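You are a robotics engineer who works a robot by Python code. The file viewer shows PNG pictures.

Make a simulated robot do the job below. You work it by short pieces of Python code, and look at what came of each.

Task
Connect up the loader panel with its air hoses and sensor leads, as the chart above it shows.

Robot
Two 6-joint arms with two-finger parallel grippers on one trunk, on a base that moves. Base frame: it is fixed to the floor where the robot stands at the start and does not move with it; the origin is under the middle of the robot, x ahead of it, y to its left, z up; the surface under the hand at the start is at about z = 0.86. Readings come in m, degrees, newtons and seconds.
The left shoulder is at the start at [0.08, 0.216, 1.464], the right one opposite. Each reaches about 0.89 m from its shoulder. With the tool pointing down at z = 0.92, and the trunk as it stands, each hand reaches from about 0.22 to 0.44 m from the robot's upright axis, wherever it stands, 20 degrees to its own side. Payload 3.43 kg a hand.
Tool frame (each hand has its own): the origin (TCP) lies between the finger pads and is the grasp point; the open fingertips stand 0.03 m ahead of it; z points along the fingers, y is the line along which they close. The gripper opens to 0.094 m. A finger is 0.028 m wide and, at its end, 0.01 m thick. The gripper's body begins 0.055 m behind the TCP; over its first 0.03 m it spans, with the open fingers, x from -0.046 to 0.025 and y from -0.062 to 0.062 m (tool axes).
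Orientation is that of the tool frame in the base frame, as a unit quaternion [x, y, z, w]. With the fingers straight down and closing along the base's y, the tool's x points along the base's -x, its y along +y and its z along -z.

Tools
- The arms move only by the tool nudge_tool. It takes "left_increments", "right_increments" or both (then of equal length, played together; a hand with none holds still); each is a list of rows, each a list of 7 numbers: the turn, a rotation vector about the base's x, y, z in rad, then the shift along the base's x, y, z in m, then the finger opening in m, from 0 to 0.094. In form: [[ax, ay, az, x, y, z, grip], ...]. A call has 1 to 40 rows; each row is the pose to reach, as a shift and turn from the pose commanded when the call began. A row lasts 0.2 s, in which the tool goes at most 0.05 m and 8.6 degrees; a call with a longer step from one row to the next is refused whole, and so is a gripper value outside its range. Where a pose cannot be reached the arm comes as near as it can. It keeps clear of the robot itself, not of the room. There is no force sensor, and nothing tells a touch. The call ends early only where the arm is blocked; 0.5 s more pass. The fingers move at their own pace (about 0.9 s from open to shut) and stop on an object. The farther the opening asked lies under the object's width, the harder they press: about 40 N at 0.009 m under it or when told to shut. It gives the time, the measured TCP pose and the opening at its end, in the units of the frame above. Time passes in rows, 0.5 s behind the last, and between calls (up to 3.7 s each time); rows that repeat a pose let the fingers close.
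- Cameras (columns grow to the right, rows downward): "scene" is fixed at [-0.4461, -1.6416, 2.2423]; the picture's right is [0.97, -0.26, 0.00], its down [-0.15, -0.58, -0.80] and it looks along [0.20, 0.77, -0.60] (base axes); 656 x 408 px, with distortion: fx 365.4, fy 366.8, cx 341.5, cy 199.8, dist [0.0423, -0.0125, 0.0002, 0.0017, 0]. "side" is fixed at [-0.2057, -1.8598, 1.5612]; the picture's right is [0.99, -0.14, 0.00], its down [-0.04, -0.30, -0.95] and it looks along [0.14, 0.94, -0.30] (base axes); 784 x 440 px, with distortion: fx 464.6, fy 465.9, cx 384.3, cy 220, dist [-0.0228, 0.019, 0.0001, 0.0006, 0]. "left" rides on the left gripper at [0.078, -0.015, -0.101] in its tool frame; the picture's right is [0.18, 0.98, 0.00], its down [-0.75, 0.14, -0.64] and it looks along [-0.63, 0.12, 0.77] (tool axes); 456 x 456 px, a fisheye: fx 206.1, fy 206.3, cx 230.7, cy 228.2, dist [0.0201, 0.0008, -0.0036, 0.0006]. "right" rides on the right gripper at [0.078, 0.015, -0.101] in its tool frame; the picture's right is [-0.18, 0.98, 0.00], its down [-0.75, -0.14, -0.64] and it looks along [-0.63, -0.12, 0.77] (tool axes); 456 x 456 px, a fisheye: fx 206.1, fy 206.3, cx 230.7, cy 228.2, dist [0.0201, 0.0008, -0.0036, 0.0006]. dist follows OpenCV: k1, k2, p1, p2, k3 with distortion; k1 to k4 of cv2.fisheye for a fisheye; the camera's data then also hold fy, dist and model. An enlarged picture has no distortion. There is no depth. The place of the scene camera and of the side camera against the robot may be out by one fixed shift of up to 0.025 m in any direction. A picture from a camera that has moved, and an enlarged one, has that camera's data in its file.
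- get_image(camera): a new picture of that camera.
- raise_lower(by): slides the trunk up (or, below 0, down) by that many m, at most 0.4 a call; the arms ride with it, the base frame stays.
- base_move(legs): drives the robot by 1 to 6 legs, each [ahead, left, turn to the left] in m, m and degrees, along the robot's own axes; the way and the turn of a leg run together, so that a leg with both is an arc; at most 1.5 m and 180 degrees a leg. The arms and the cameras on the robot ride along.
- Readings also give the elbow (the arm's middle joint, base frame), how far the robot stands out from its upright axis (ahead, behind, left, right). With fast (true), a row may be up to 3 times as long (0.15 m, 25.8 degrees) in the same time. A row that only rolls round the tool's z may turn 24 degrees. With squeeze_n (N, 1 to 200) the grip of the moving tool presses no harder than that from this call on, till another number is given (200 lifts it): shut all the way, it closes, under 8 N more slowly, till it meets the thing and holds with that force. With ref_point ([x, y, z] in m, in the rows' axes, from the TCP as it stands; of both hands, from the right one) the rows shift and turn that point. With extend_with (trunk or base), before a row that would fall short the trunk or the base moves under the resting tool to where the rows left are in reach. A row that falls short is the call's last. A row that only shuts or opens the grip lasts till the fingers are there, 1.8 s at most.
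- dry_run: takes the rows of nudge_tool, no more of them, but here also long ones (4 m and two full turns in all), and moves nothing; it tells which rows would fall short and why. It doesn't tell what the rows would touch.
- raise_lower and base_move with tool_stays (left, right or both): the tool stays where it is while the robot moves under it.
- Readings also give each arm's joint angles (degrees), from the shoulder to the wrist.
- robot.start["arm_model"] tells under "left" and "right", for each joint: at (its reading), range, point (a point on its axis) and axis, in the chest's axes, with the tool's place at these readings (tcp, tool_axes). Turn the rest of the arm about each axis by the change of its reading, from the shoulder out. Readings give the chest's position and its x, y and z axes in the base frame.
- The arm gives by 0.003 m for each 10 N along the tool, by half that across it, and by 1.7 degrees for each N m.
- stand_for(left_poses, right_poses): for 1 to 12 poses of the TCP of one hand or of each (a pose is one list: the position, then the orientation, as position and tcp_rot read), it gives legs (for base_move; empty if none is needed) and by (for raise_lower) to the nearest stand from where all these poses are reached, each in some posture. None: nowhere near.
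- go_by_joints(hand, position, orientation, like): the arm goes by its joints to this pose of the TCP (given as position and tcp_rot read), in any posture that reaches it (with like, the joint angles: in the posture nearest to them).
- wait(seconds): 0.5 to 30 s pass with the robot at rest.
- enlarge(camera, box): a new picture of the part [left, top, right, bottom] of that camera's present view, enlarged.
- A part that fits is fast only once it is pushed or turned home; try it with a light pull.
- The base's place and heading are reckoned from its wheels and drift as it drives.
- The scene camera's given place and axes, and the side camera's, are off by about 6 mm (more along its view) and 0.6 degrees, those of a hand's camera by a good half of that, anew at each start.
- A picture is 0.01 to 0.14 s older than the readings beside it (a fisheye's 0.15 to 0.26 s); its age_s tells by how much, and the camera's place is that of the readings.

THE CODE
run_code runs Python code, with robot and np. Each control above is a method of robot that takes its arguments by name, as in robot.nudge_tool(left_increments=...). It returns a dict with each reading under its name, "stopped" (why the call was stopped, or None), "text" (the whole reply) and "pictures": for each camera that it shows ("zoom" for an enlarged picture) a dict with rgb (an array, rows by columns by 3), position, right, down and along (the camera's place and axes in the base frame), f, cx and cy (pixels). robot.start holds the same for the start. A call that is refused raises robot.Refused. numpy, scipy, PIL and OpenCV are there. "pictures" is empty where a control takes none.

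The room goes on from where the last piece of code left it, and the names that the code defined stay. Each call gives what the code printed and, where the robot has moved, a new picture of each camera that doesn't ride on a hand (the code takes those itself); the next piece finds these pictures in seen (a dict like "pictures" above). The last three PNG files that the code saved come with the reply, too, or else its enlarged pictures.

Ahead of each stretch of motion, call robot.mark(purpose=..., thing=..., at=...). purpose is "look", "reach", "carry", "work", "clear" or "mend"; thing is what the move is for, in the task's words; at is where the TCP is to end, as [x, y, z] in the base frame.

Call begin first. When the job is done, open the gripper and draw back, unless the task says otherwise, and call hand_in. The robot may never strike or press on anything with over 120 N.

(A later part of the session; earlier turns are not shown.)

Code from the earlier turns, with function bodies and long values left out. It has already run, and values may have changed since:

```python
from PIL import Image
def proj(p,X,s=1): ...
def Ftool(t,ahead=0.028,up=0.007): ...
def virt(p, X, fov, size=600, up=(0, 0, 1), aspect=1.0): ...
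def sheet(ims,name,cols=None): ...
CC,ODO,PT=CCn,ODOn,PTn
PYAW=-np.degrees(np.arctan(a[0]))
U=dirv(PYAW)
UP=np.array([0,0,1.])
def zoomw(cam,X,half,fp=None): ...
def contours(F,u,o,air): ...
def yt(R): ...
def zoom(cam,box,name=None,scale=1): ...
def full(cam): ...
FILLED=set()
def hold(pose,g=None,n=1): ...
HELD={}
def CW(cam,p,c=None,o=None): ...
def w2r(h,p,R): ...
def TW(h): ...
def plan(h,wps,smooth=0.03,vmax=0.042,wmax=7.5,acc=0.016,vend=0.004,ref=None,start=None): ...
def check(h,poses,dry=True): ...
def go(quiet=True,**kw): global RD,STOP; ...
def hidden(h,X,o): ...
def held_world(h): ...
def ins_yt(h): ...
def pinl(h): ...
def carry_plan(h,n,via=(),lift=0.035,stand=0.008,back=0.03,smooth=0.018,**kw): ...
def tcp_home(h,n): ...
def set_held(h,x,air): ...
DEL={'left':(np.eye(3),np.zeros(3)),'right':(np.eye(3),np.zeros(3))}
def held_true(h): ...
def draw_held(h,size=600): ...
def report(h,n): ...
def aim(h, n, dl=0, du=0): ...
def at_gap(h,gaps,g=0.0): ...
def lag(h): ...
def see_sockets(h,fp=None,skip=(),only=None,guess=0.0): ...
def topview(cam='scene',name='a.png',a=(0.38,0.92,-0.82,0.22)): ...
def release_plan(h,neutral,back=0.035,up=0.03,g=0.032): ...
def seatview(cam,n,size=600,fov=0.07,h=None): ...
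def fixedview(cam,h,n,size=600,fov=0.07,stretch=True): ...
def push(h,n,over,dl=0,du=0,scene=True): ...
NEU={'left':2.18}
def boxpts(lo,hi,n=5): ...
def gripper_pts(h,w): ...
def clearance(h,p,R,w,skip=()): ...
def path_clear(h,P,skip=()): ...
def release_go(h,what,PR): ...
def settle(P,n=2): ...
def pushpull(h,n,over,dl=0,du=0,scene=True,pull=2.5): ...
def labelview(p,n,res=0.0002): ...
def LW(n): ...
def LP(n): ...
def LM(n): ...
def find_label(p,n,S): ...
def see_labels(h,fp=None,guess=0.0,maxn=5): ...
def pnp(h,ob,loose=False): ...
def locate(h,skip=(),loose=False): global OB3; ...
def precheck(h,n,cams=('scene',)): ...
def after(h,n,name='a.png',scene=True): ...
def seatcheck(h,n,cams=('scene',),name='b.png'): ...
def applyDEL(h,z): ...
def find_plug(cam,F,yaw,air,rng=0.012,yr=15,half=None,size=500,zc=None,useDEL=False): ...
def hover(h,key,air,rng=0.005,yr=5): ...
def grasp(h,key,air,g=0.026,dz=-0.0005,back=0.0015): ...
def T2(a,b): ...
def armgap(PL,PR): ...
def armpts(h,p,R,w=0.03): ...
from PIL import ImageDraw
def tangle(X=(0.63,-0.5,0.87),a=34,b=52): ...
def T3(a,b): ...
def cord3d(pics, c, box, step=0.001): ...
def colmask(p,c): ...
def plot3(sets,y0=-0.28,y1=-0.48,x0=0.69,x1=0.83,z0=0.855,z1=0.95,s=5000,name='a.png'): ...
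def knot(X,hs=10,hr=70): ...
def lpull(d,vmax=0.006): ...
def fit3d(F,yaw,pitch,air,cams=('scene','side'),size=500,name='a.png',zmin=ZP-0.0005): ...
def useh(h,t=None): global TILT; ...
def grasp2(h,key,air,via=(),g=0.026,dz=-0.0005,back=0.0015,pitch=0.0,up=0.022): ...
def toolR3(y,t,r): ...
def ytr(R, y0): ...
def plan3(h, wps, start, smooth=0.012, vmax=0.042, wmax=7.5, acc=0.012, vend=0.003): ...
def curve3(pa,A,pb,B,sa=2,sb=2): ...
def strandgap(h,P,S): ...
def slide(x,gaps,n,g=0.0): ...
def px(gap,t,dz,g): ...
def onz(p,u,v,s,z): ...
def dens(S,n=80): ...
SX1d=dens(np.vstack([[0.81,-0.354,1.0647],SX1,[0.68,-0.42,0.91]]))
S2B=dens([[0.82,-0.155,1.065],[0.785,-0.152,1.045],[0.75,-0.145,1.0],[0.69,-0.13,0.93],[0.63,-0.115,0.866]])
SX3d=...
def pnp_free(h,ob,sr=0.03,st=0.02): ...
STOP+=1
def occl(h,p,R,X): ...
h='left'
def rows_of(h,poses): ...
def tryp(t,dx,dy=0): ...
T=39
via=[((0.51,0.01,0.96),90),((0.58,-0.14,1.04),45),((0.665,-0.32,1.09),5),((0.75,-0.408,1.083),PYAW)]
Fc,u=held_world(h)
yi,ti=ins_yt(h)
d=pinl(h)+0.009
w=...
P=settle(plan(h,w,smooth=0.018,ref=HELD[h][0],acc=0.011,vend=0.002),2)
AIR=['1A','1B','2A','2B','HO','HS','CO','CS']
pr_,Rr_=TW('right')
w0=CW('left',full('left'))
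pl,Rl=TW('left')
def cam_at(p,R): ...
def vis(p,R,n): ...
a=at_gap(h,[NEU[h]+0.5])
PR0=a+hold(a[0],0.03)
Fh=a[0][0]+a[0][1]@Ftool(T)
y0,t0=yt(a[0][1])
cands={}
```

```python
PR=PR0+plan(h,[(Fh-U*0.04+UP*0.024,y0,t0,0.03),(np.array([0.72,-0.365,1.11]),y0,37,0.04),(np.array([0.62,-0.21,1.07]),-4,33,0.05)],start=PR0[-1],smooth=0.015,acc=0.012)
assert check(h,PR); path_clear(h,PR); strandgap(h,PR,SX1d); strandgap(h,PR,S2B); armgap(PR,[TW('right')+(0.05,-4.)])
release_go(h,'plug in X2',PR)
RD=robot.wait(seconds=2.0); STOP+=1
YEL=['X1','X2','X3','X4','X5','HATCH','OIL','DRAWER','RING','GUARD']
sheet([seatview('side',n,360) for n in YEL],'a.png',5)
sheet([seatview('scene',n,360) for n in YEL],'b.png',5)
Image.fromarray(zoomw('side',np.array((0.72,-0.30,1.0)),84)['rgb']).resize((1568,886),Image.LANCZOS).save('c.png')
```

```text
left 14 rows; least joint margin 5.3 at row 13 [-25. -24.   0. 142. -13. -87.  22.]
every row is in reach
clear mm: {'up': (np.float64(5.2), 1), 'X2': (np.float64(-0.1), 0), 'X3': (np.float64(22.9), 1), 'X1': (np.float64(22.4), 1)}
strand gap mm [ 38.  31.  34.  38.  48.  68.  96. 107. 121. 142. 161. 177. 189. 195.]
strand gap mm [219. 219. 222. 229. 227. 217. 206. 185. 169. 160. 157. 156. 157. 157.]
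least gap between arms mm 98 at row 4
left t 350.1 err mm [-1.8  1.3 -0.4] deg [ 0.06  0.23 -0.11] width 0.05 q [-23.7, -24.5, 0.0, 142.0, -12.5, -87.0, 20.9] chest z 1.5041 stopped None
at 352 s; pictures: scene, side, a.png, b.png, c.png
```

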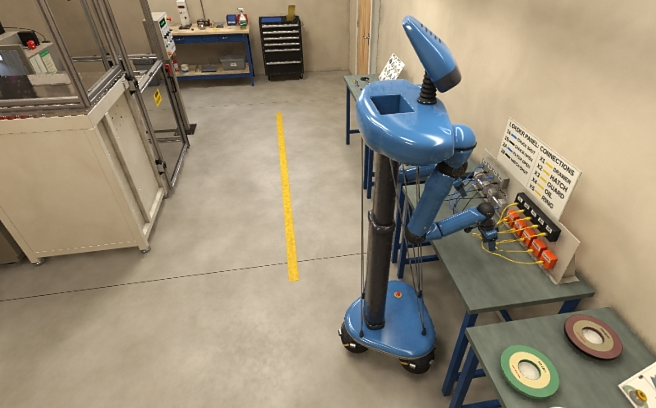

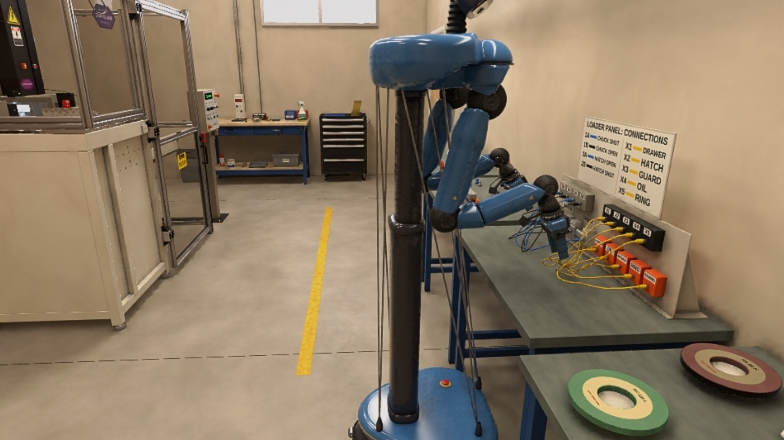

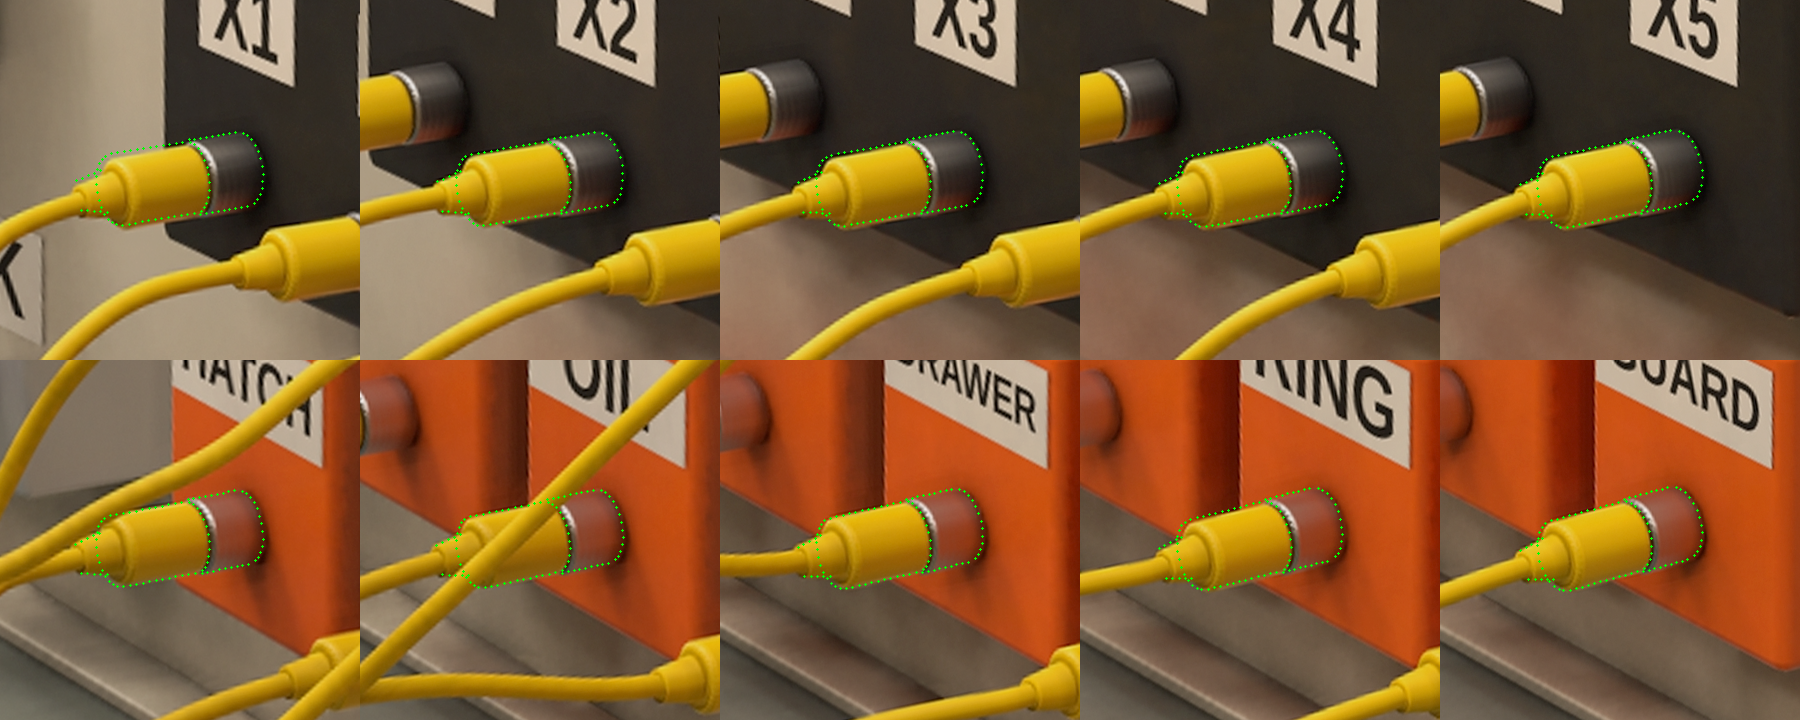

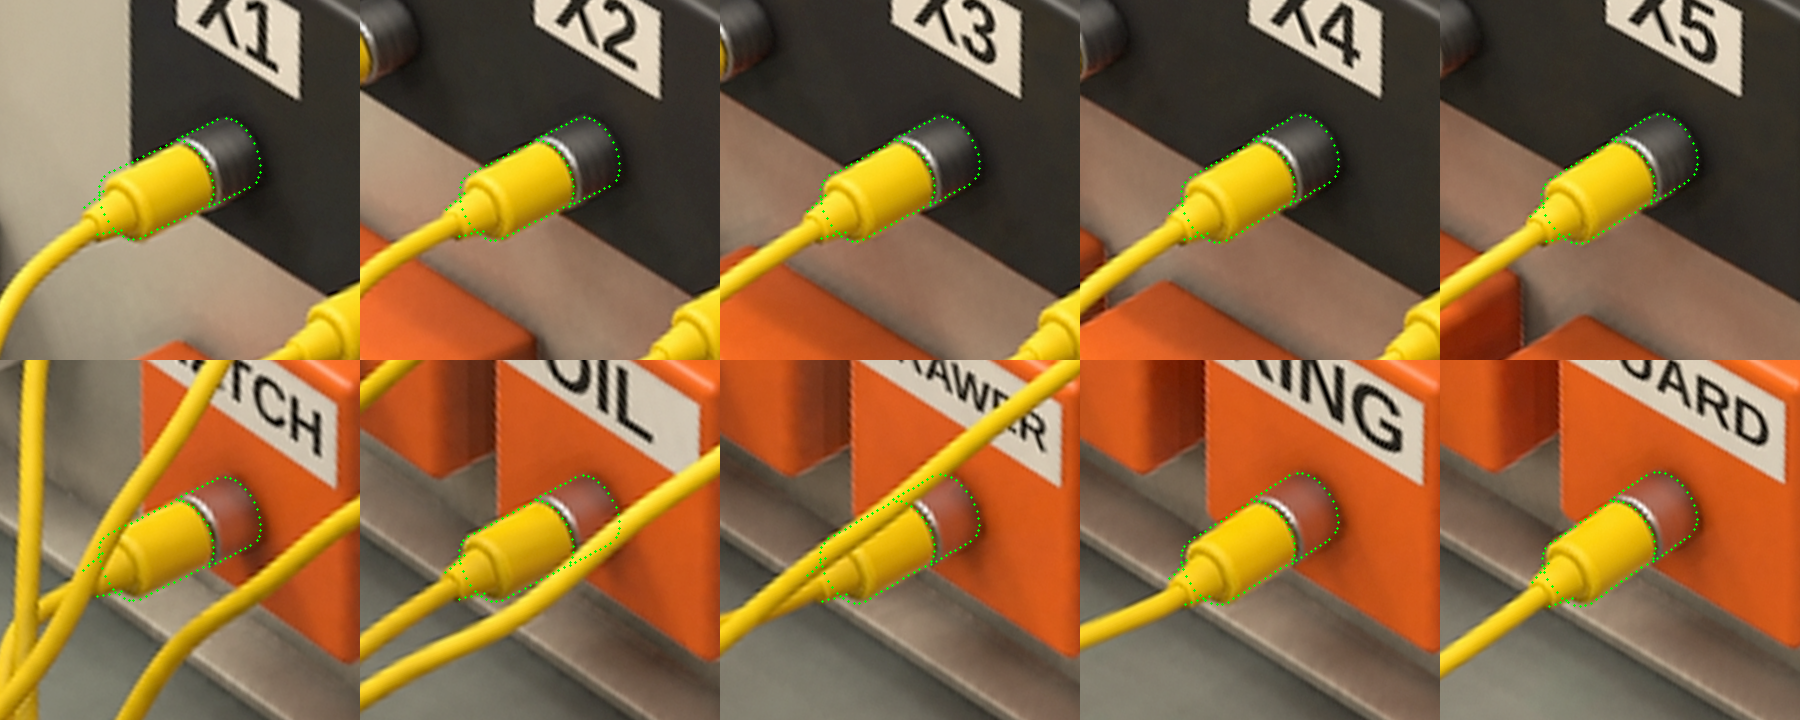

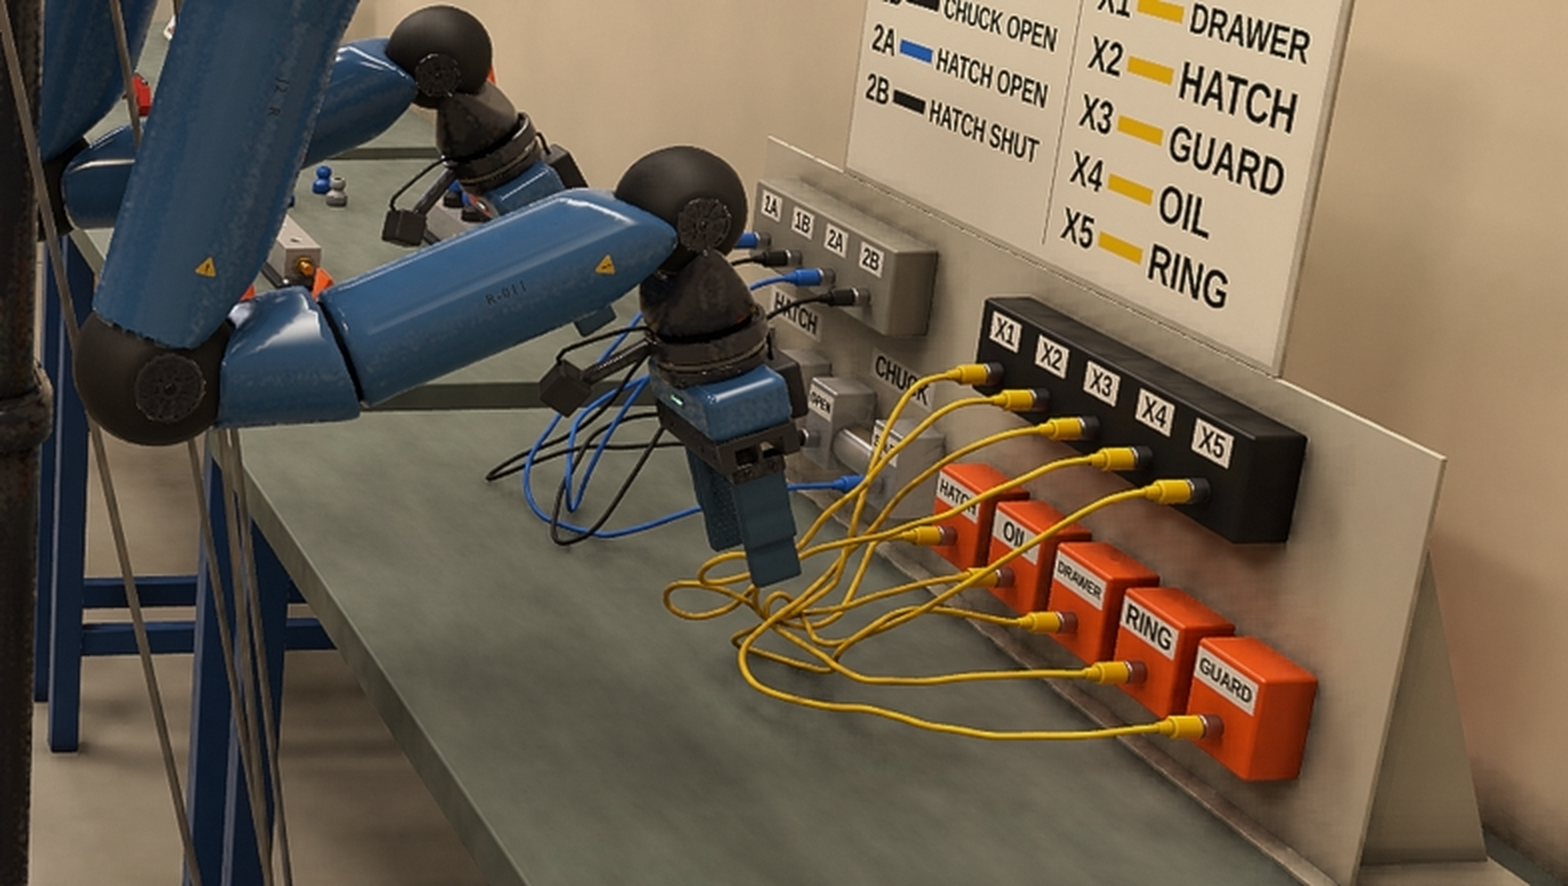

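```python
locate('left')
def seatair(cam,n,size=440,fov=0.07):
    z=zoomw(cam,PT[n]-0.015*U,12 if cam in('scene','side') else 30)
    if cam in DEL: z=applyDEL(cam,z)
    v=virt(z,PT[n]-0.015*U,fov,size); im=Image.fromarray((255*(v['rgb']/255.)**0.65).astype(np.uint8)); d=ImageDraw.Draw(im)
    for q in proj(v,np.concatenate(contours(PT[n],U,v['position'],True))[::2]): d.ellipse([q[0]-1,q[1]-1,q[0]+1,q[1]+1],fill=(0,255,0))
    d.text((4,4),n+' '+cam,fill=(255,0,0)); return im
sheet([seatair('scene',n) for n in AIR],'a.png',4)
sheet([seatair('side',n) for n in ('1B','2A','2B','CS')]+[seatair('left',n) for n in ('1A','HO','HS','CO')],'b.png',4)
ch=zoomw('side',np.array([0.89,-0.33,1.25]),48)
sheet([Image.fromarray(np.rot90(full('left')['rgb'],2)).resize((880,880),Image.LANCZOS),Image.fromarray(ch['rgb']).crop((170,0,613,443)).resize((880,880),Image.LANCZOS)],'c.png')
```

```text
sockets used: []
  labels used: ['2B']
pnp deg [-0.02  0.11 -0.05] mm along,left,up [ 0.   -0.25 -0.48] res [0.2]
at 352 s; pictures: a.png, b.png, c.png
```

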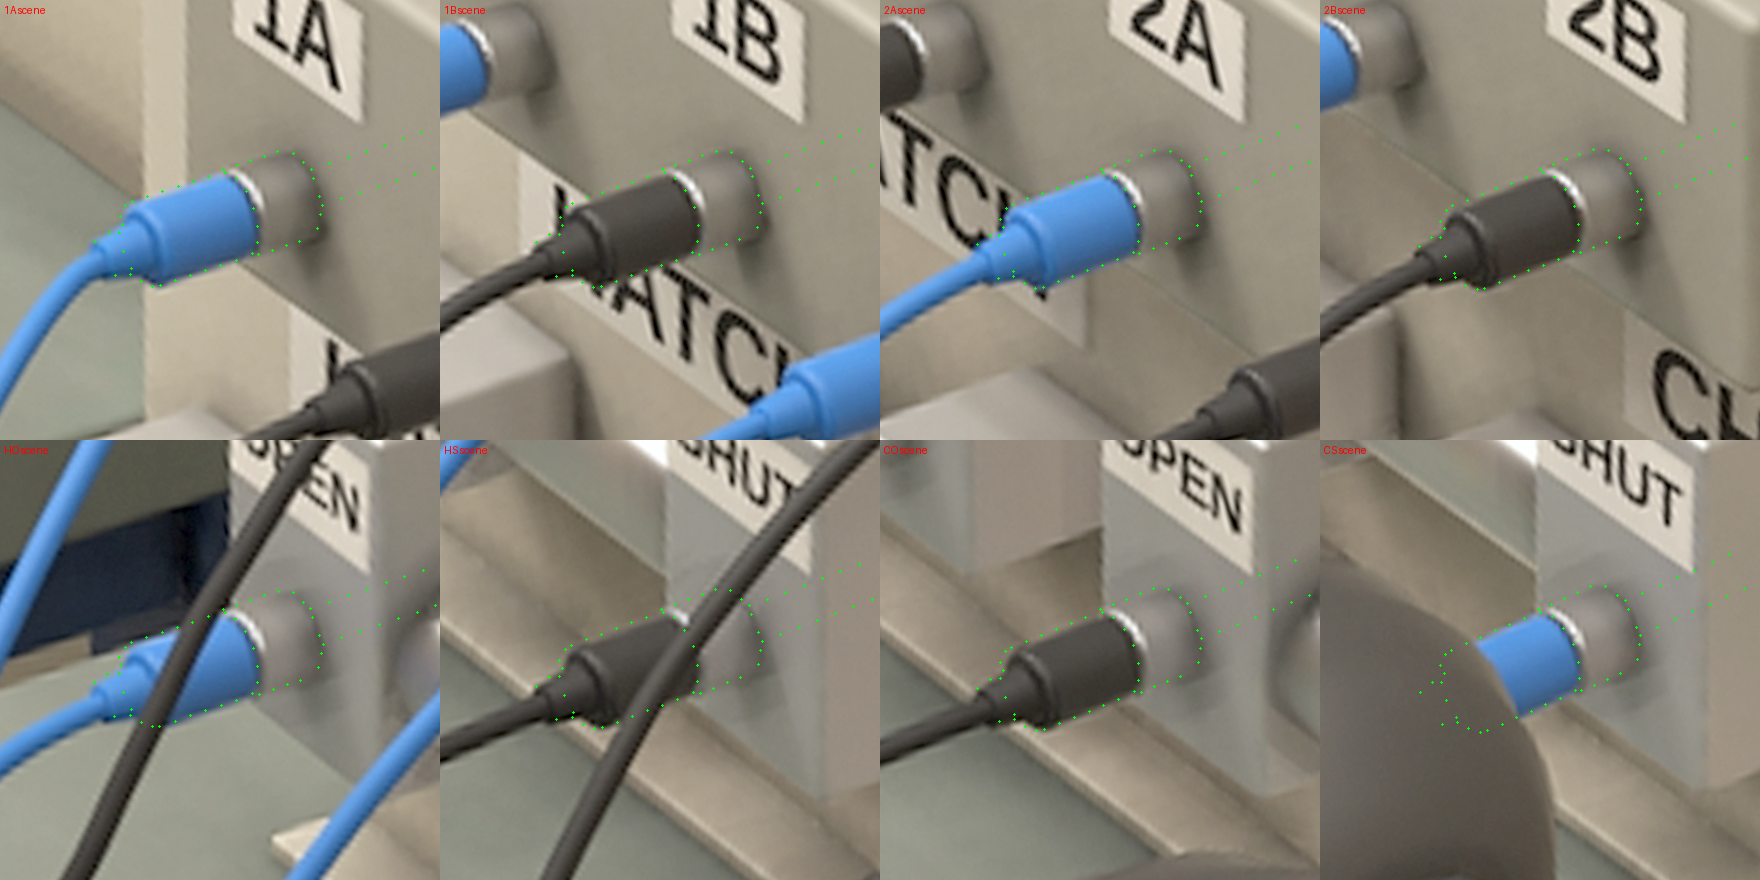

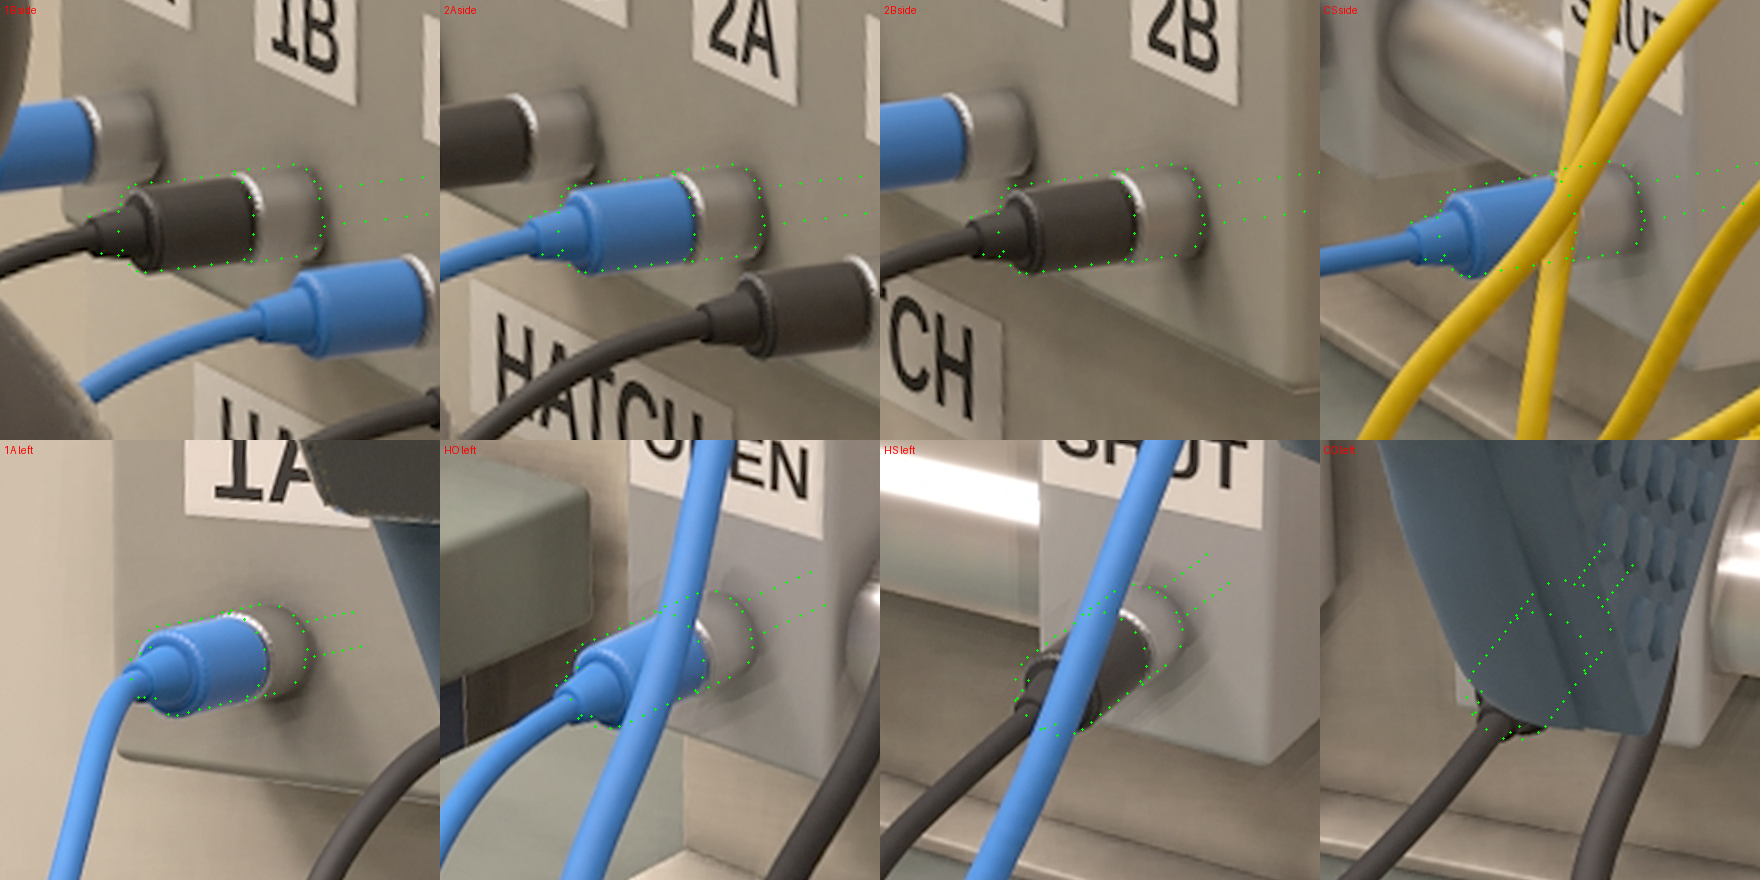

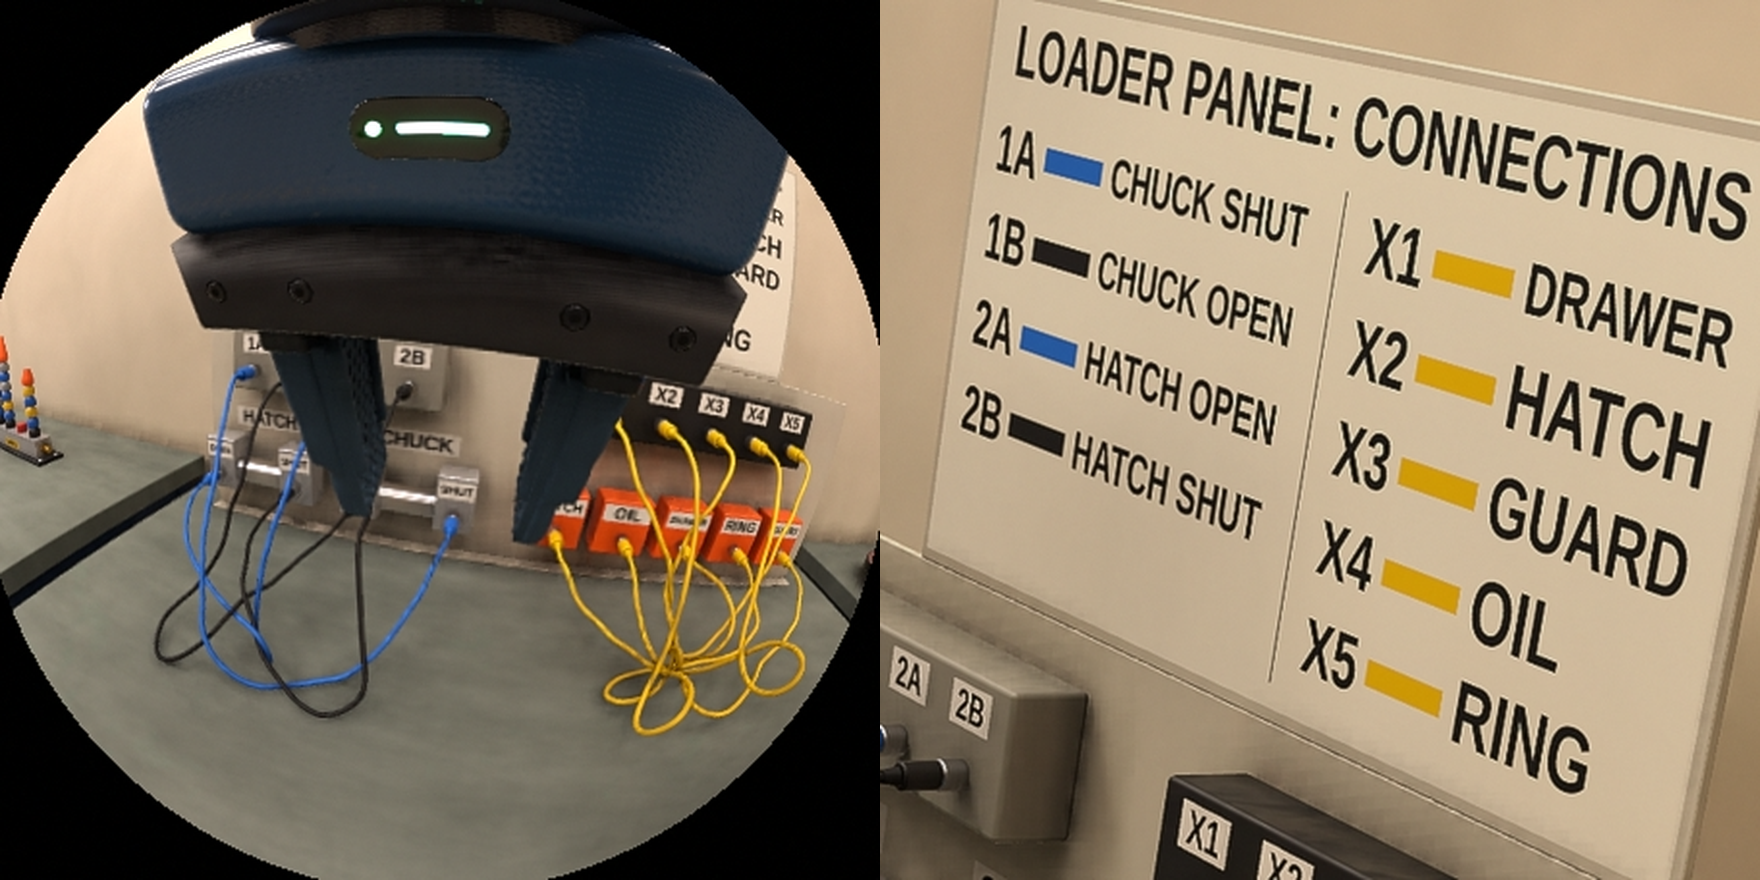

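```python
z=zoom('left',[40,60,200,250])
sheet([Image.fromarray(np.rot90(full('right')['rgb'],2)).resize((880,880),Image.LANCZOS),Image.fromarray(np.rot90(z['rgb'],2)).resize((880,880),Image.LANCZOS)],'a.png')
print(RD['text'])
```

```text
t: 352.1
left_position: [0.5866, -0.2066, 1.0984]
left_tcp_rot: [0.032, 0.959, -0.009, 0.282]
left_width: 0.05
left_joint angles: [-23.7, -24.5, 0.0, 142.0, -12.6, -87.1, 20.9]
left_elbow: [0.2118, -0.0612, 1.1559]
right_position: [0.5494, -0.5683, 1.0512]
right_tcp_rot: [0.032, 0.987, -0.008, 0.157]
right_width: 0.0501
right_joint angles: [1.1, -22.7, 0.0, 135.8, 0.1, -95.2, -1.2]
right_elbow: [0.1832, -0.5357, 1.1536]
trunk travel left (down, up): [-0.835, 0.005]
robot x, y, heading: [0.2224, -0.3219, -3.8]
stands out: [0.386, 0.368, 0.356, 0.363]
chest position: [0.2212, -0.3247, 1.5041]
chest axes: [[0.9977, -0.0676, -0.0001], [0.0676, 0.9977, 0.0], [0.0001, 0.0, 1.0]]
at 352 s; pictures: a.png
```

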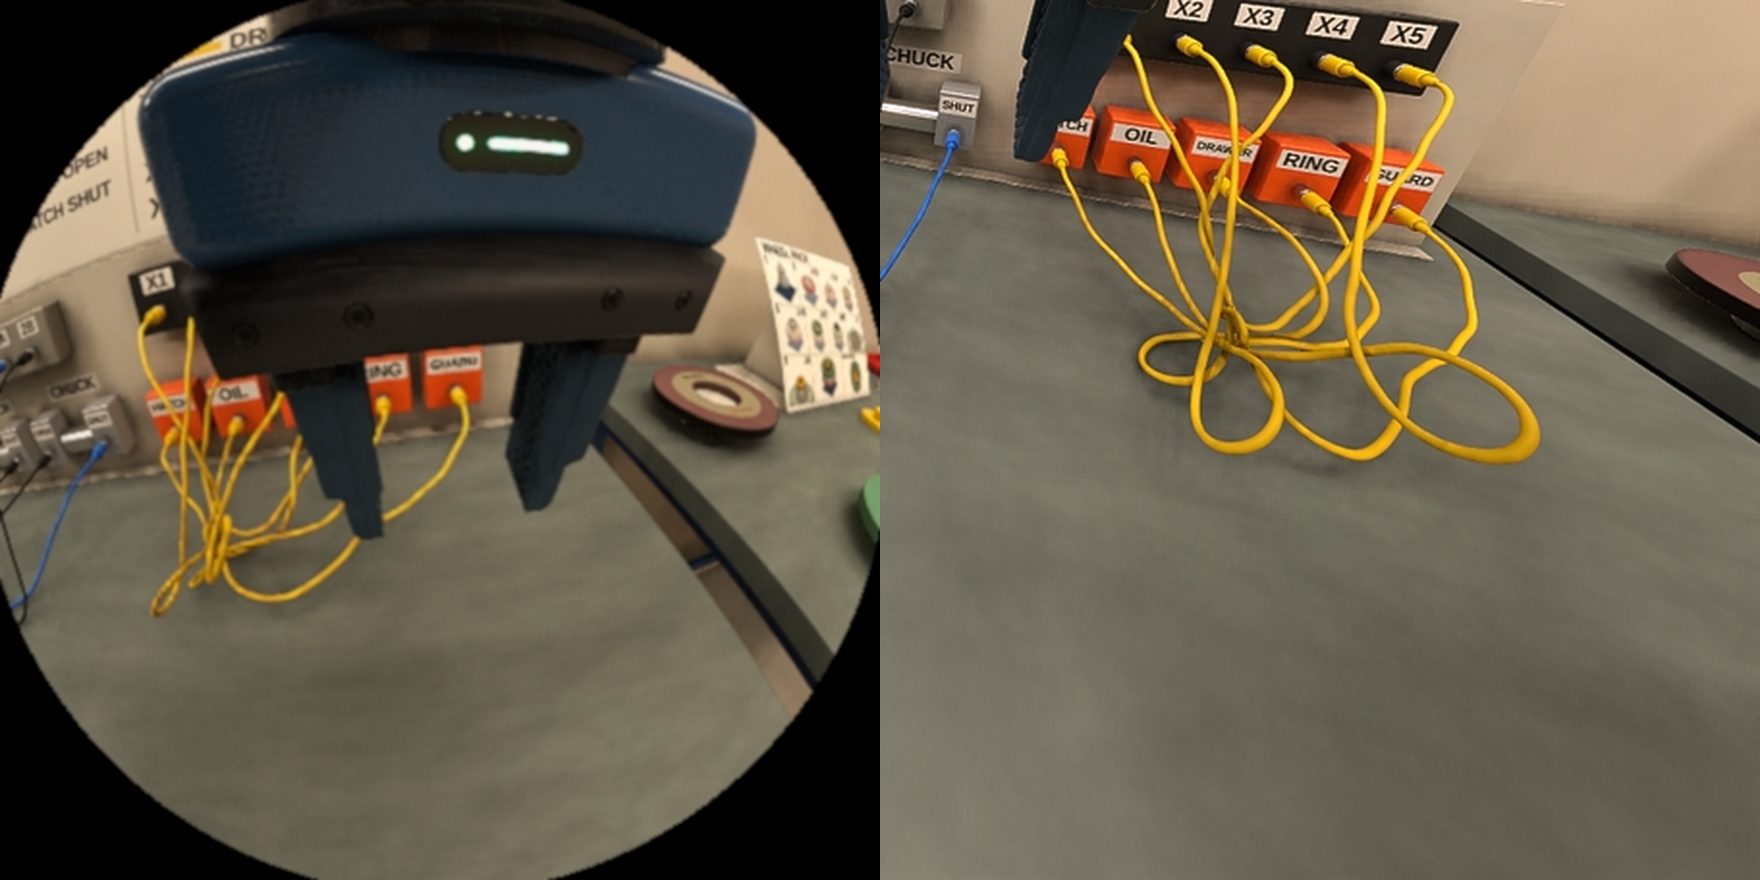

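Request:
hand_in()

```text
Handed in.
```

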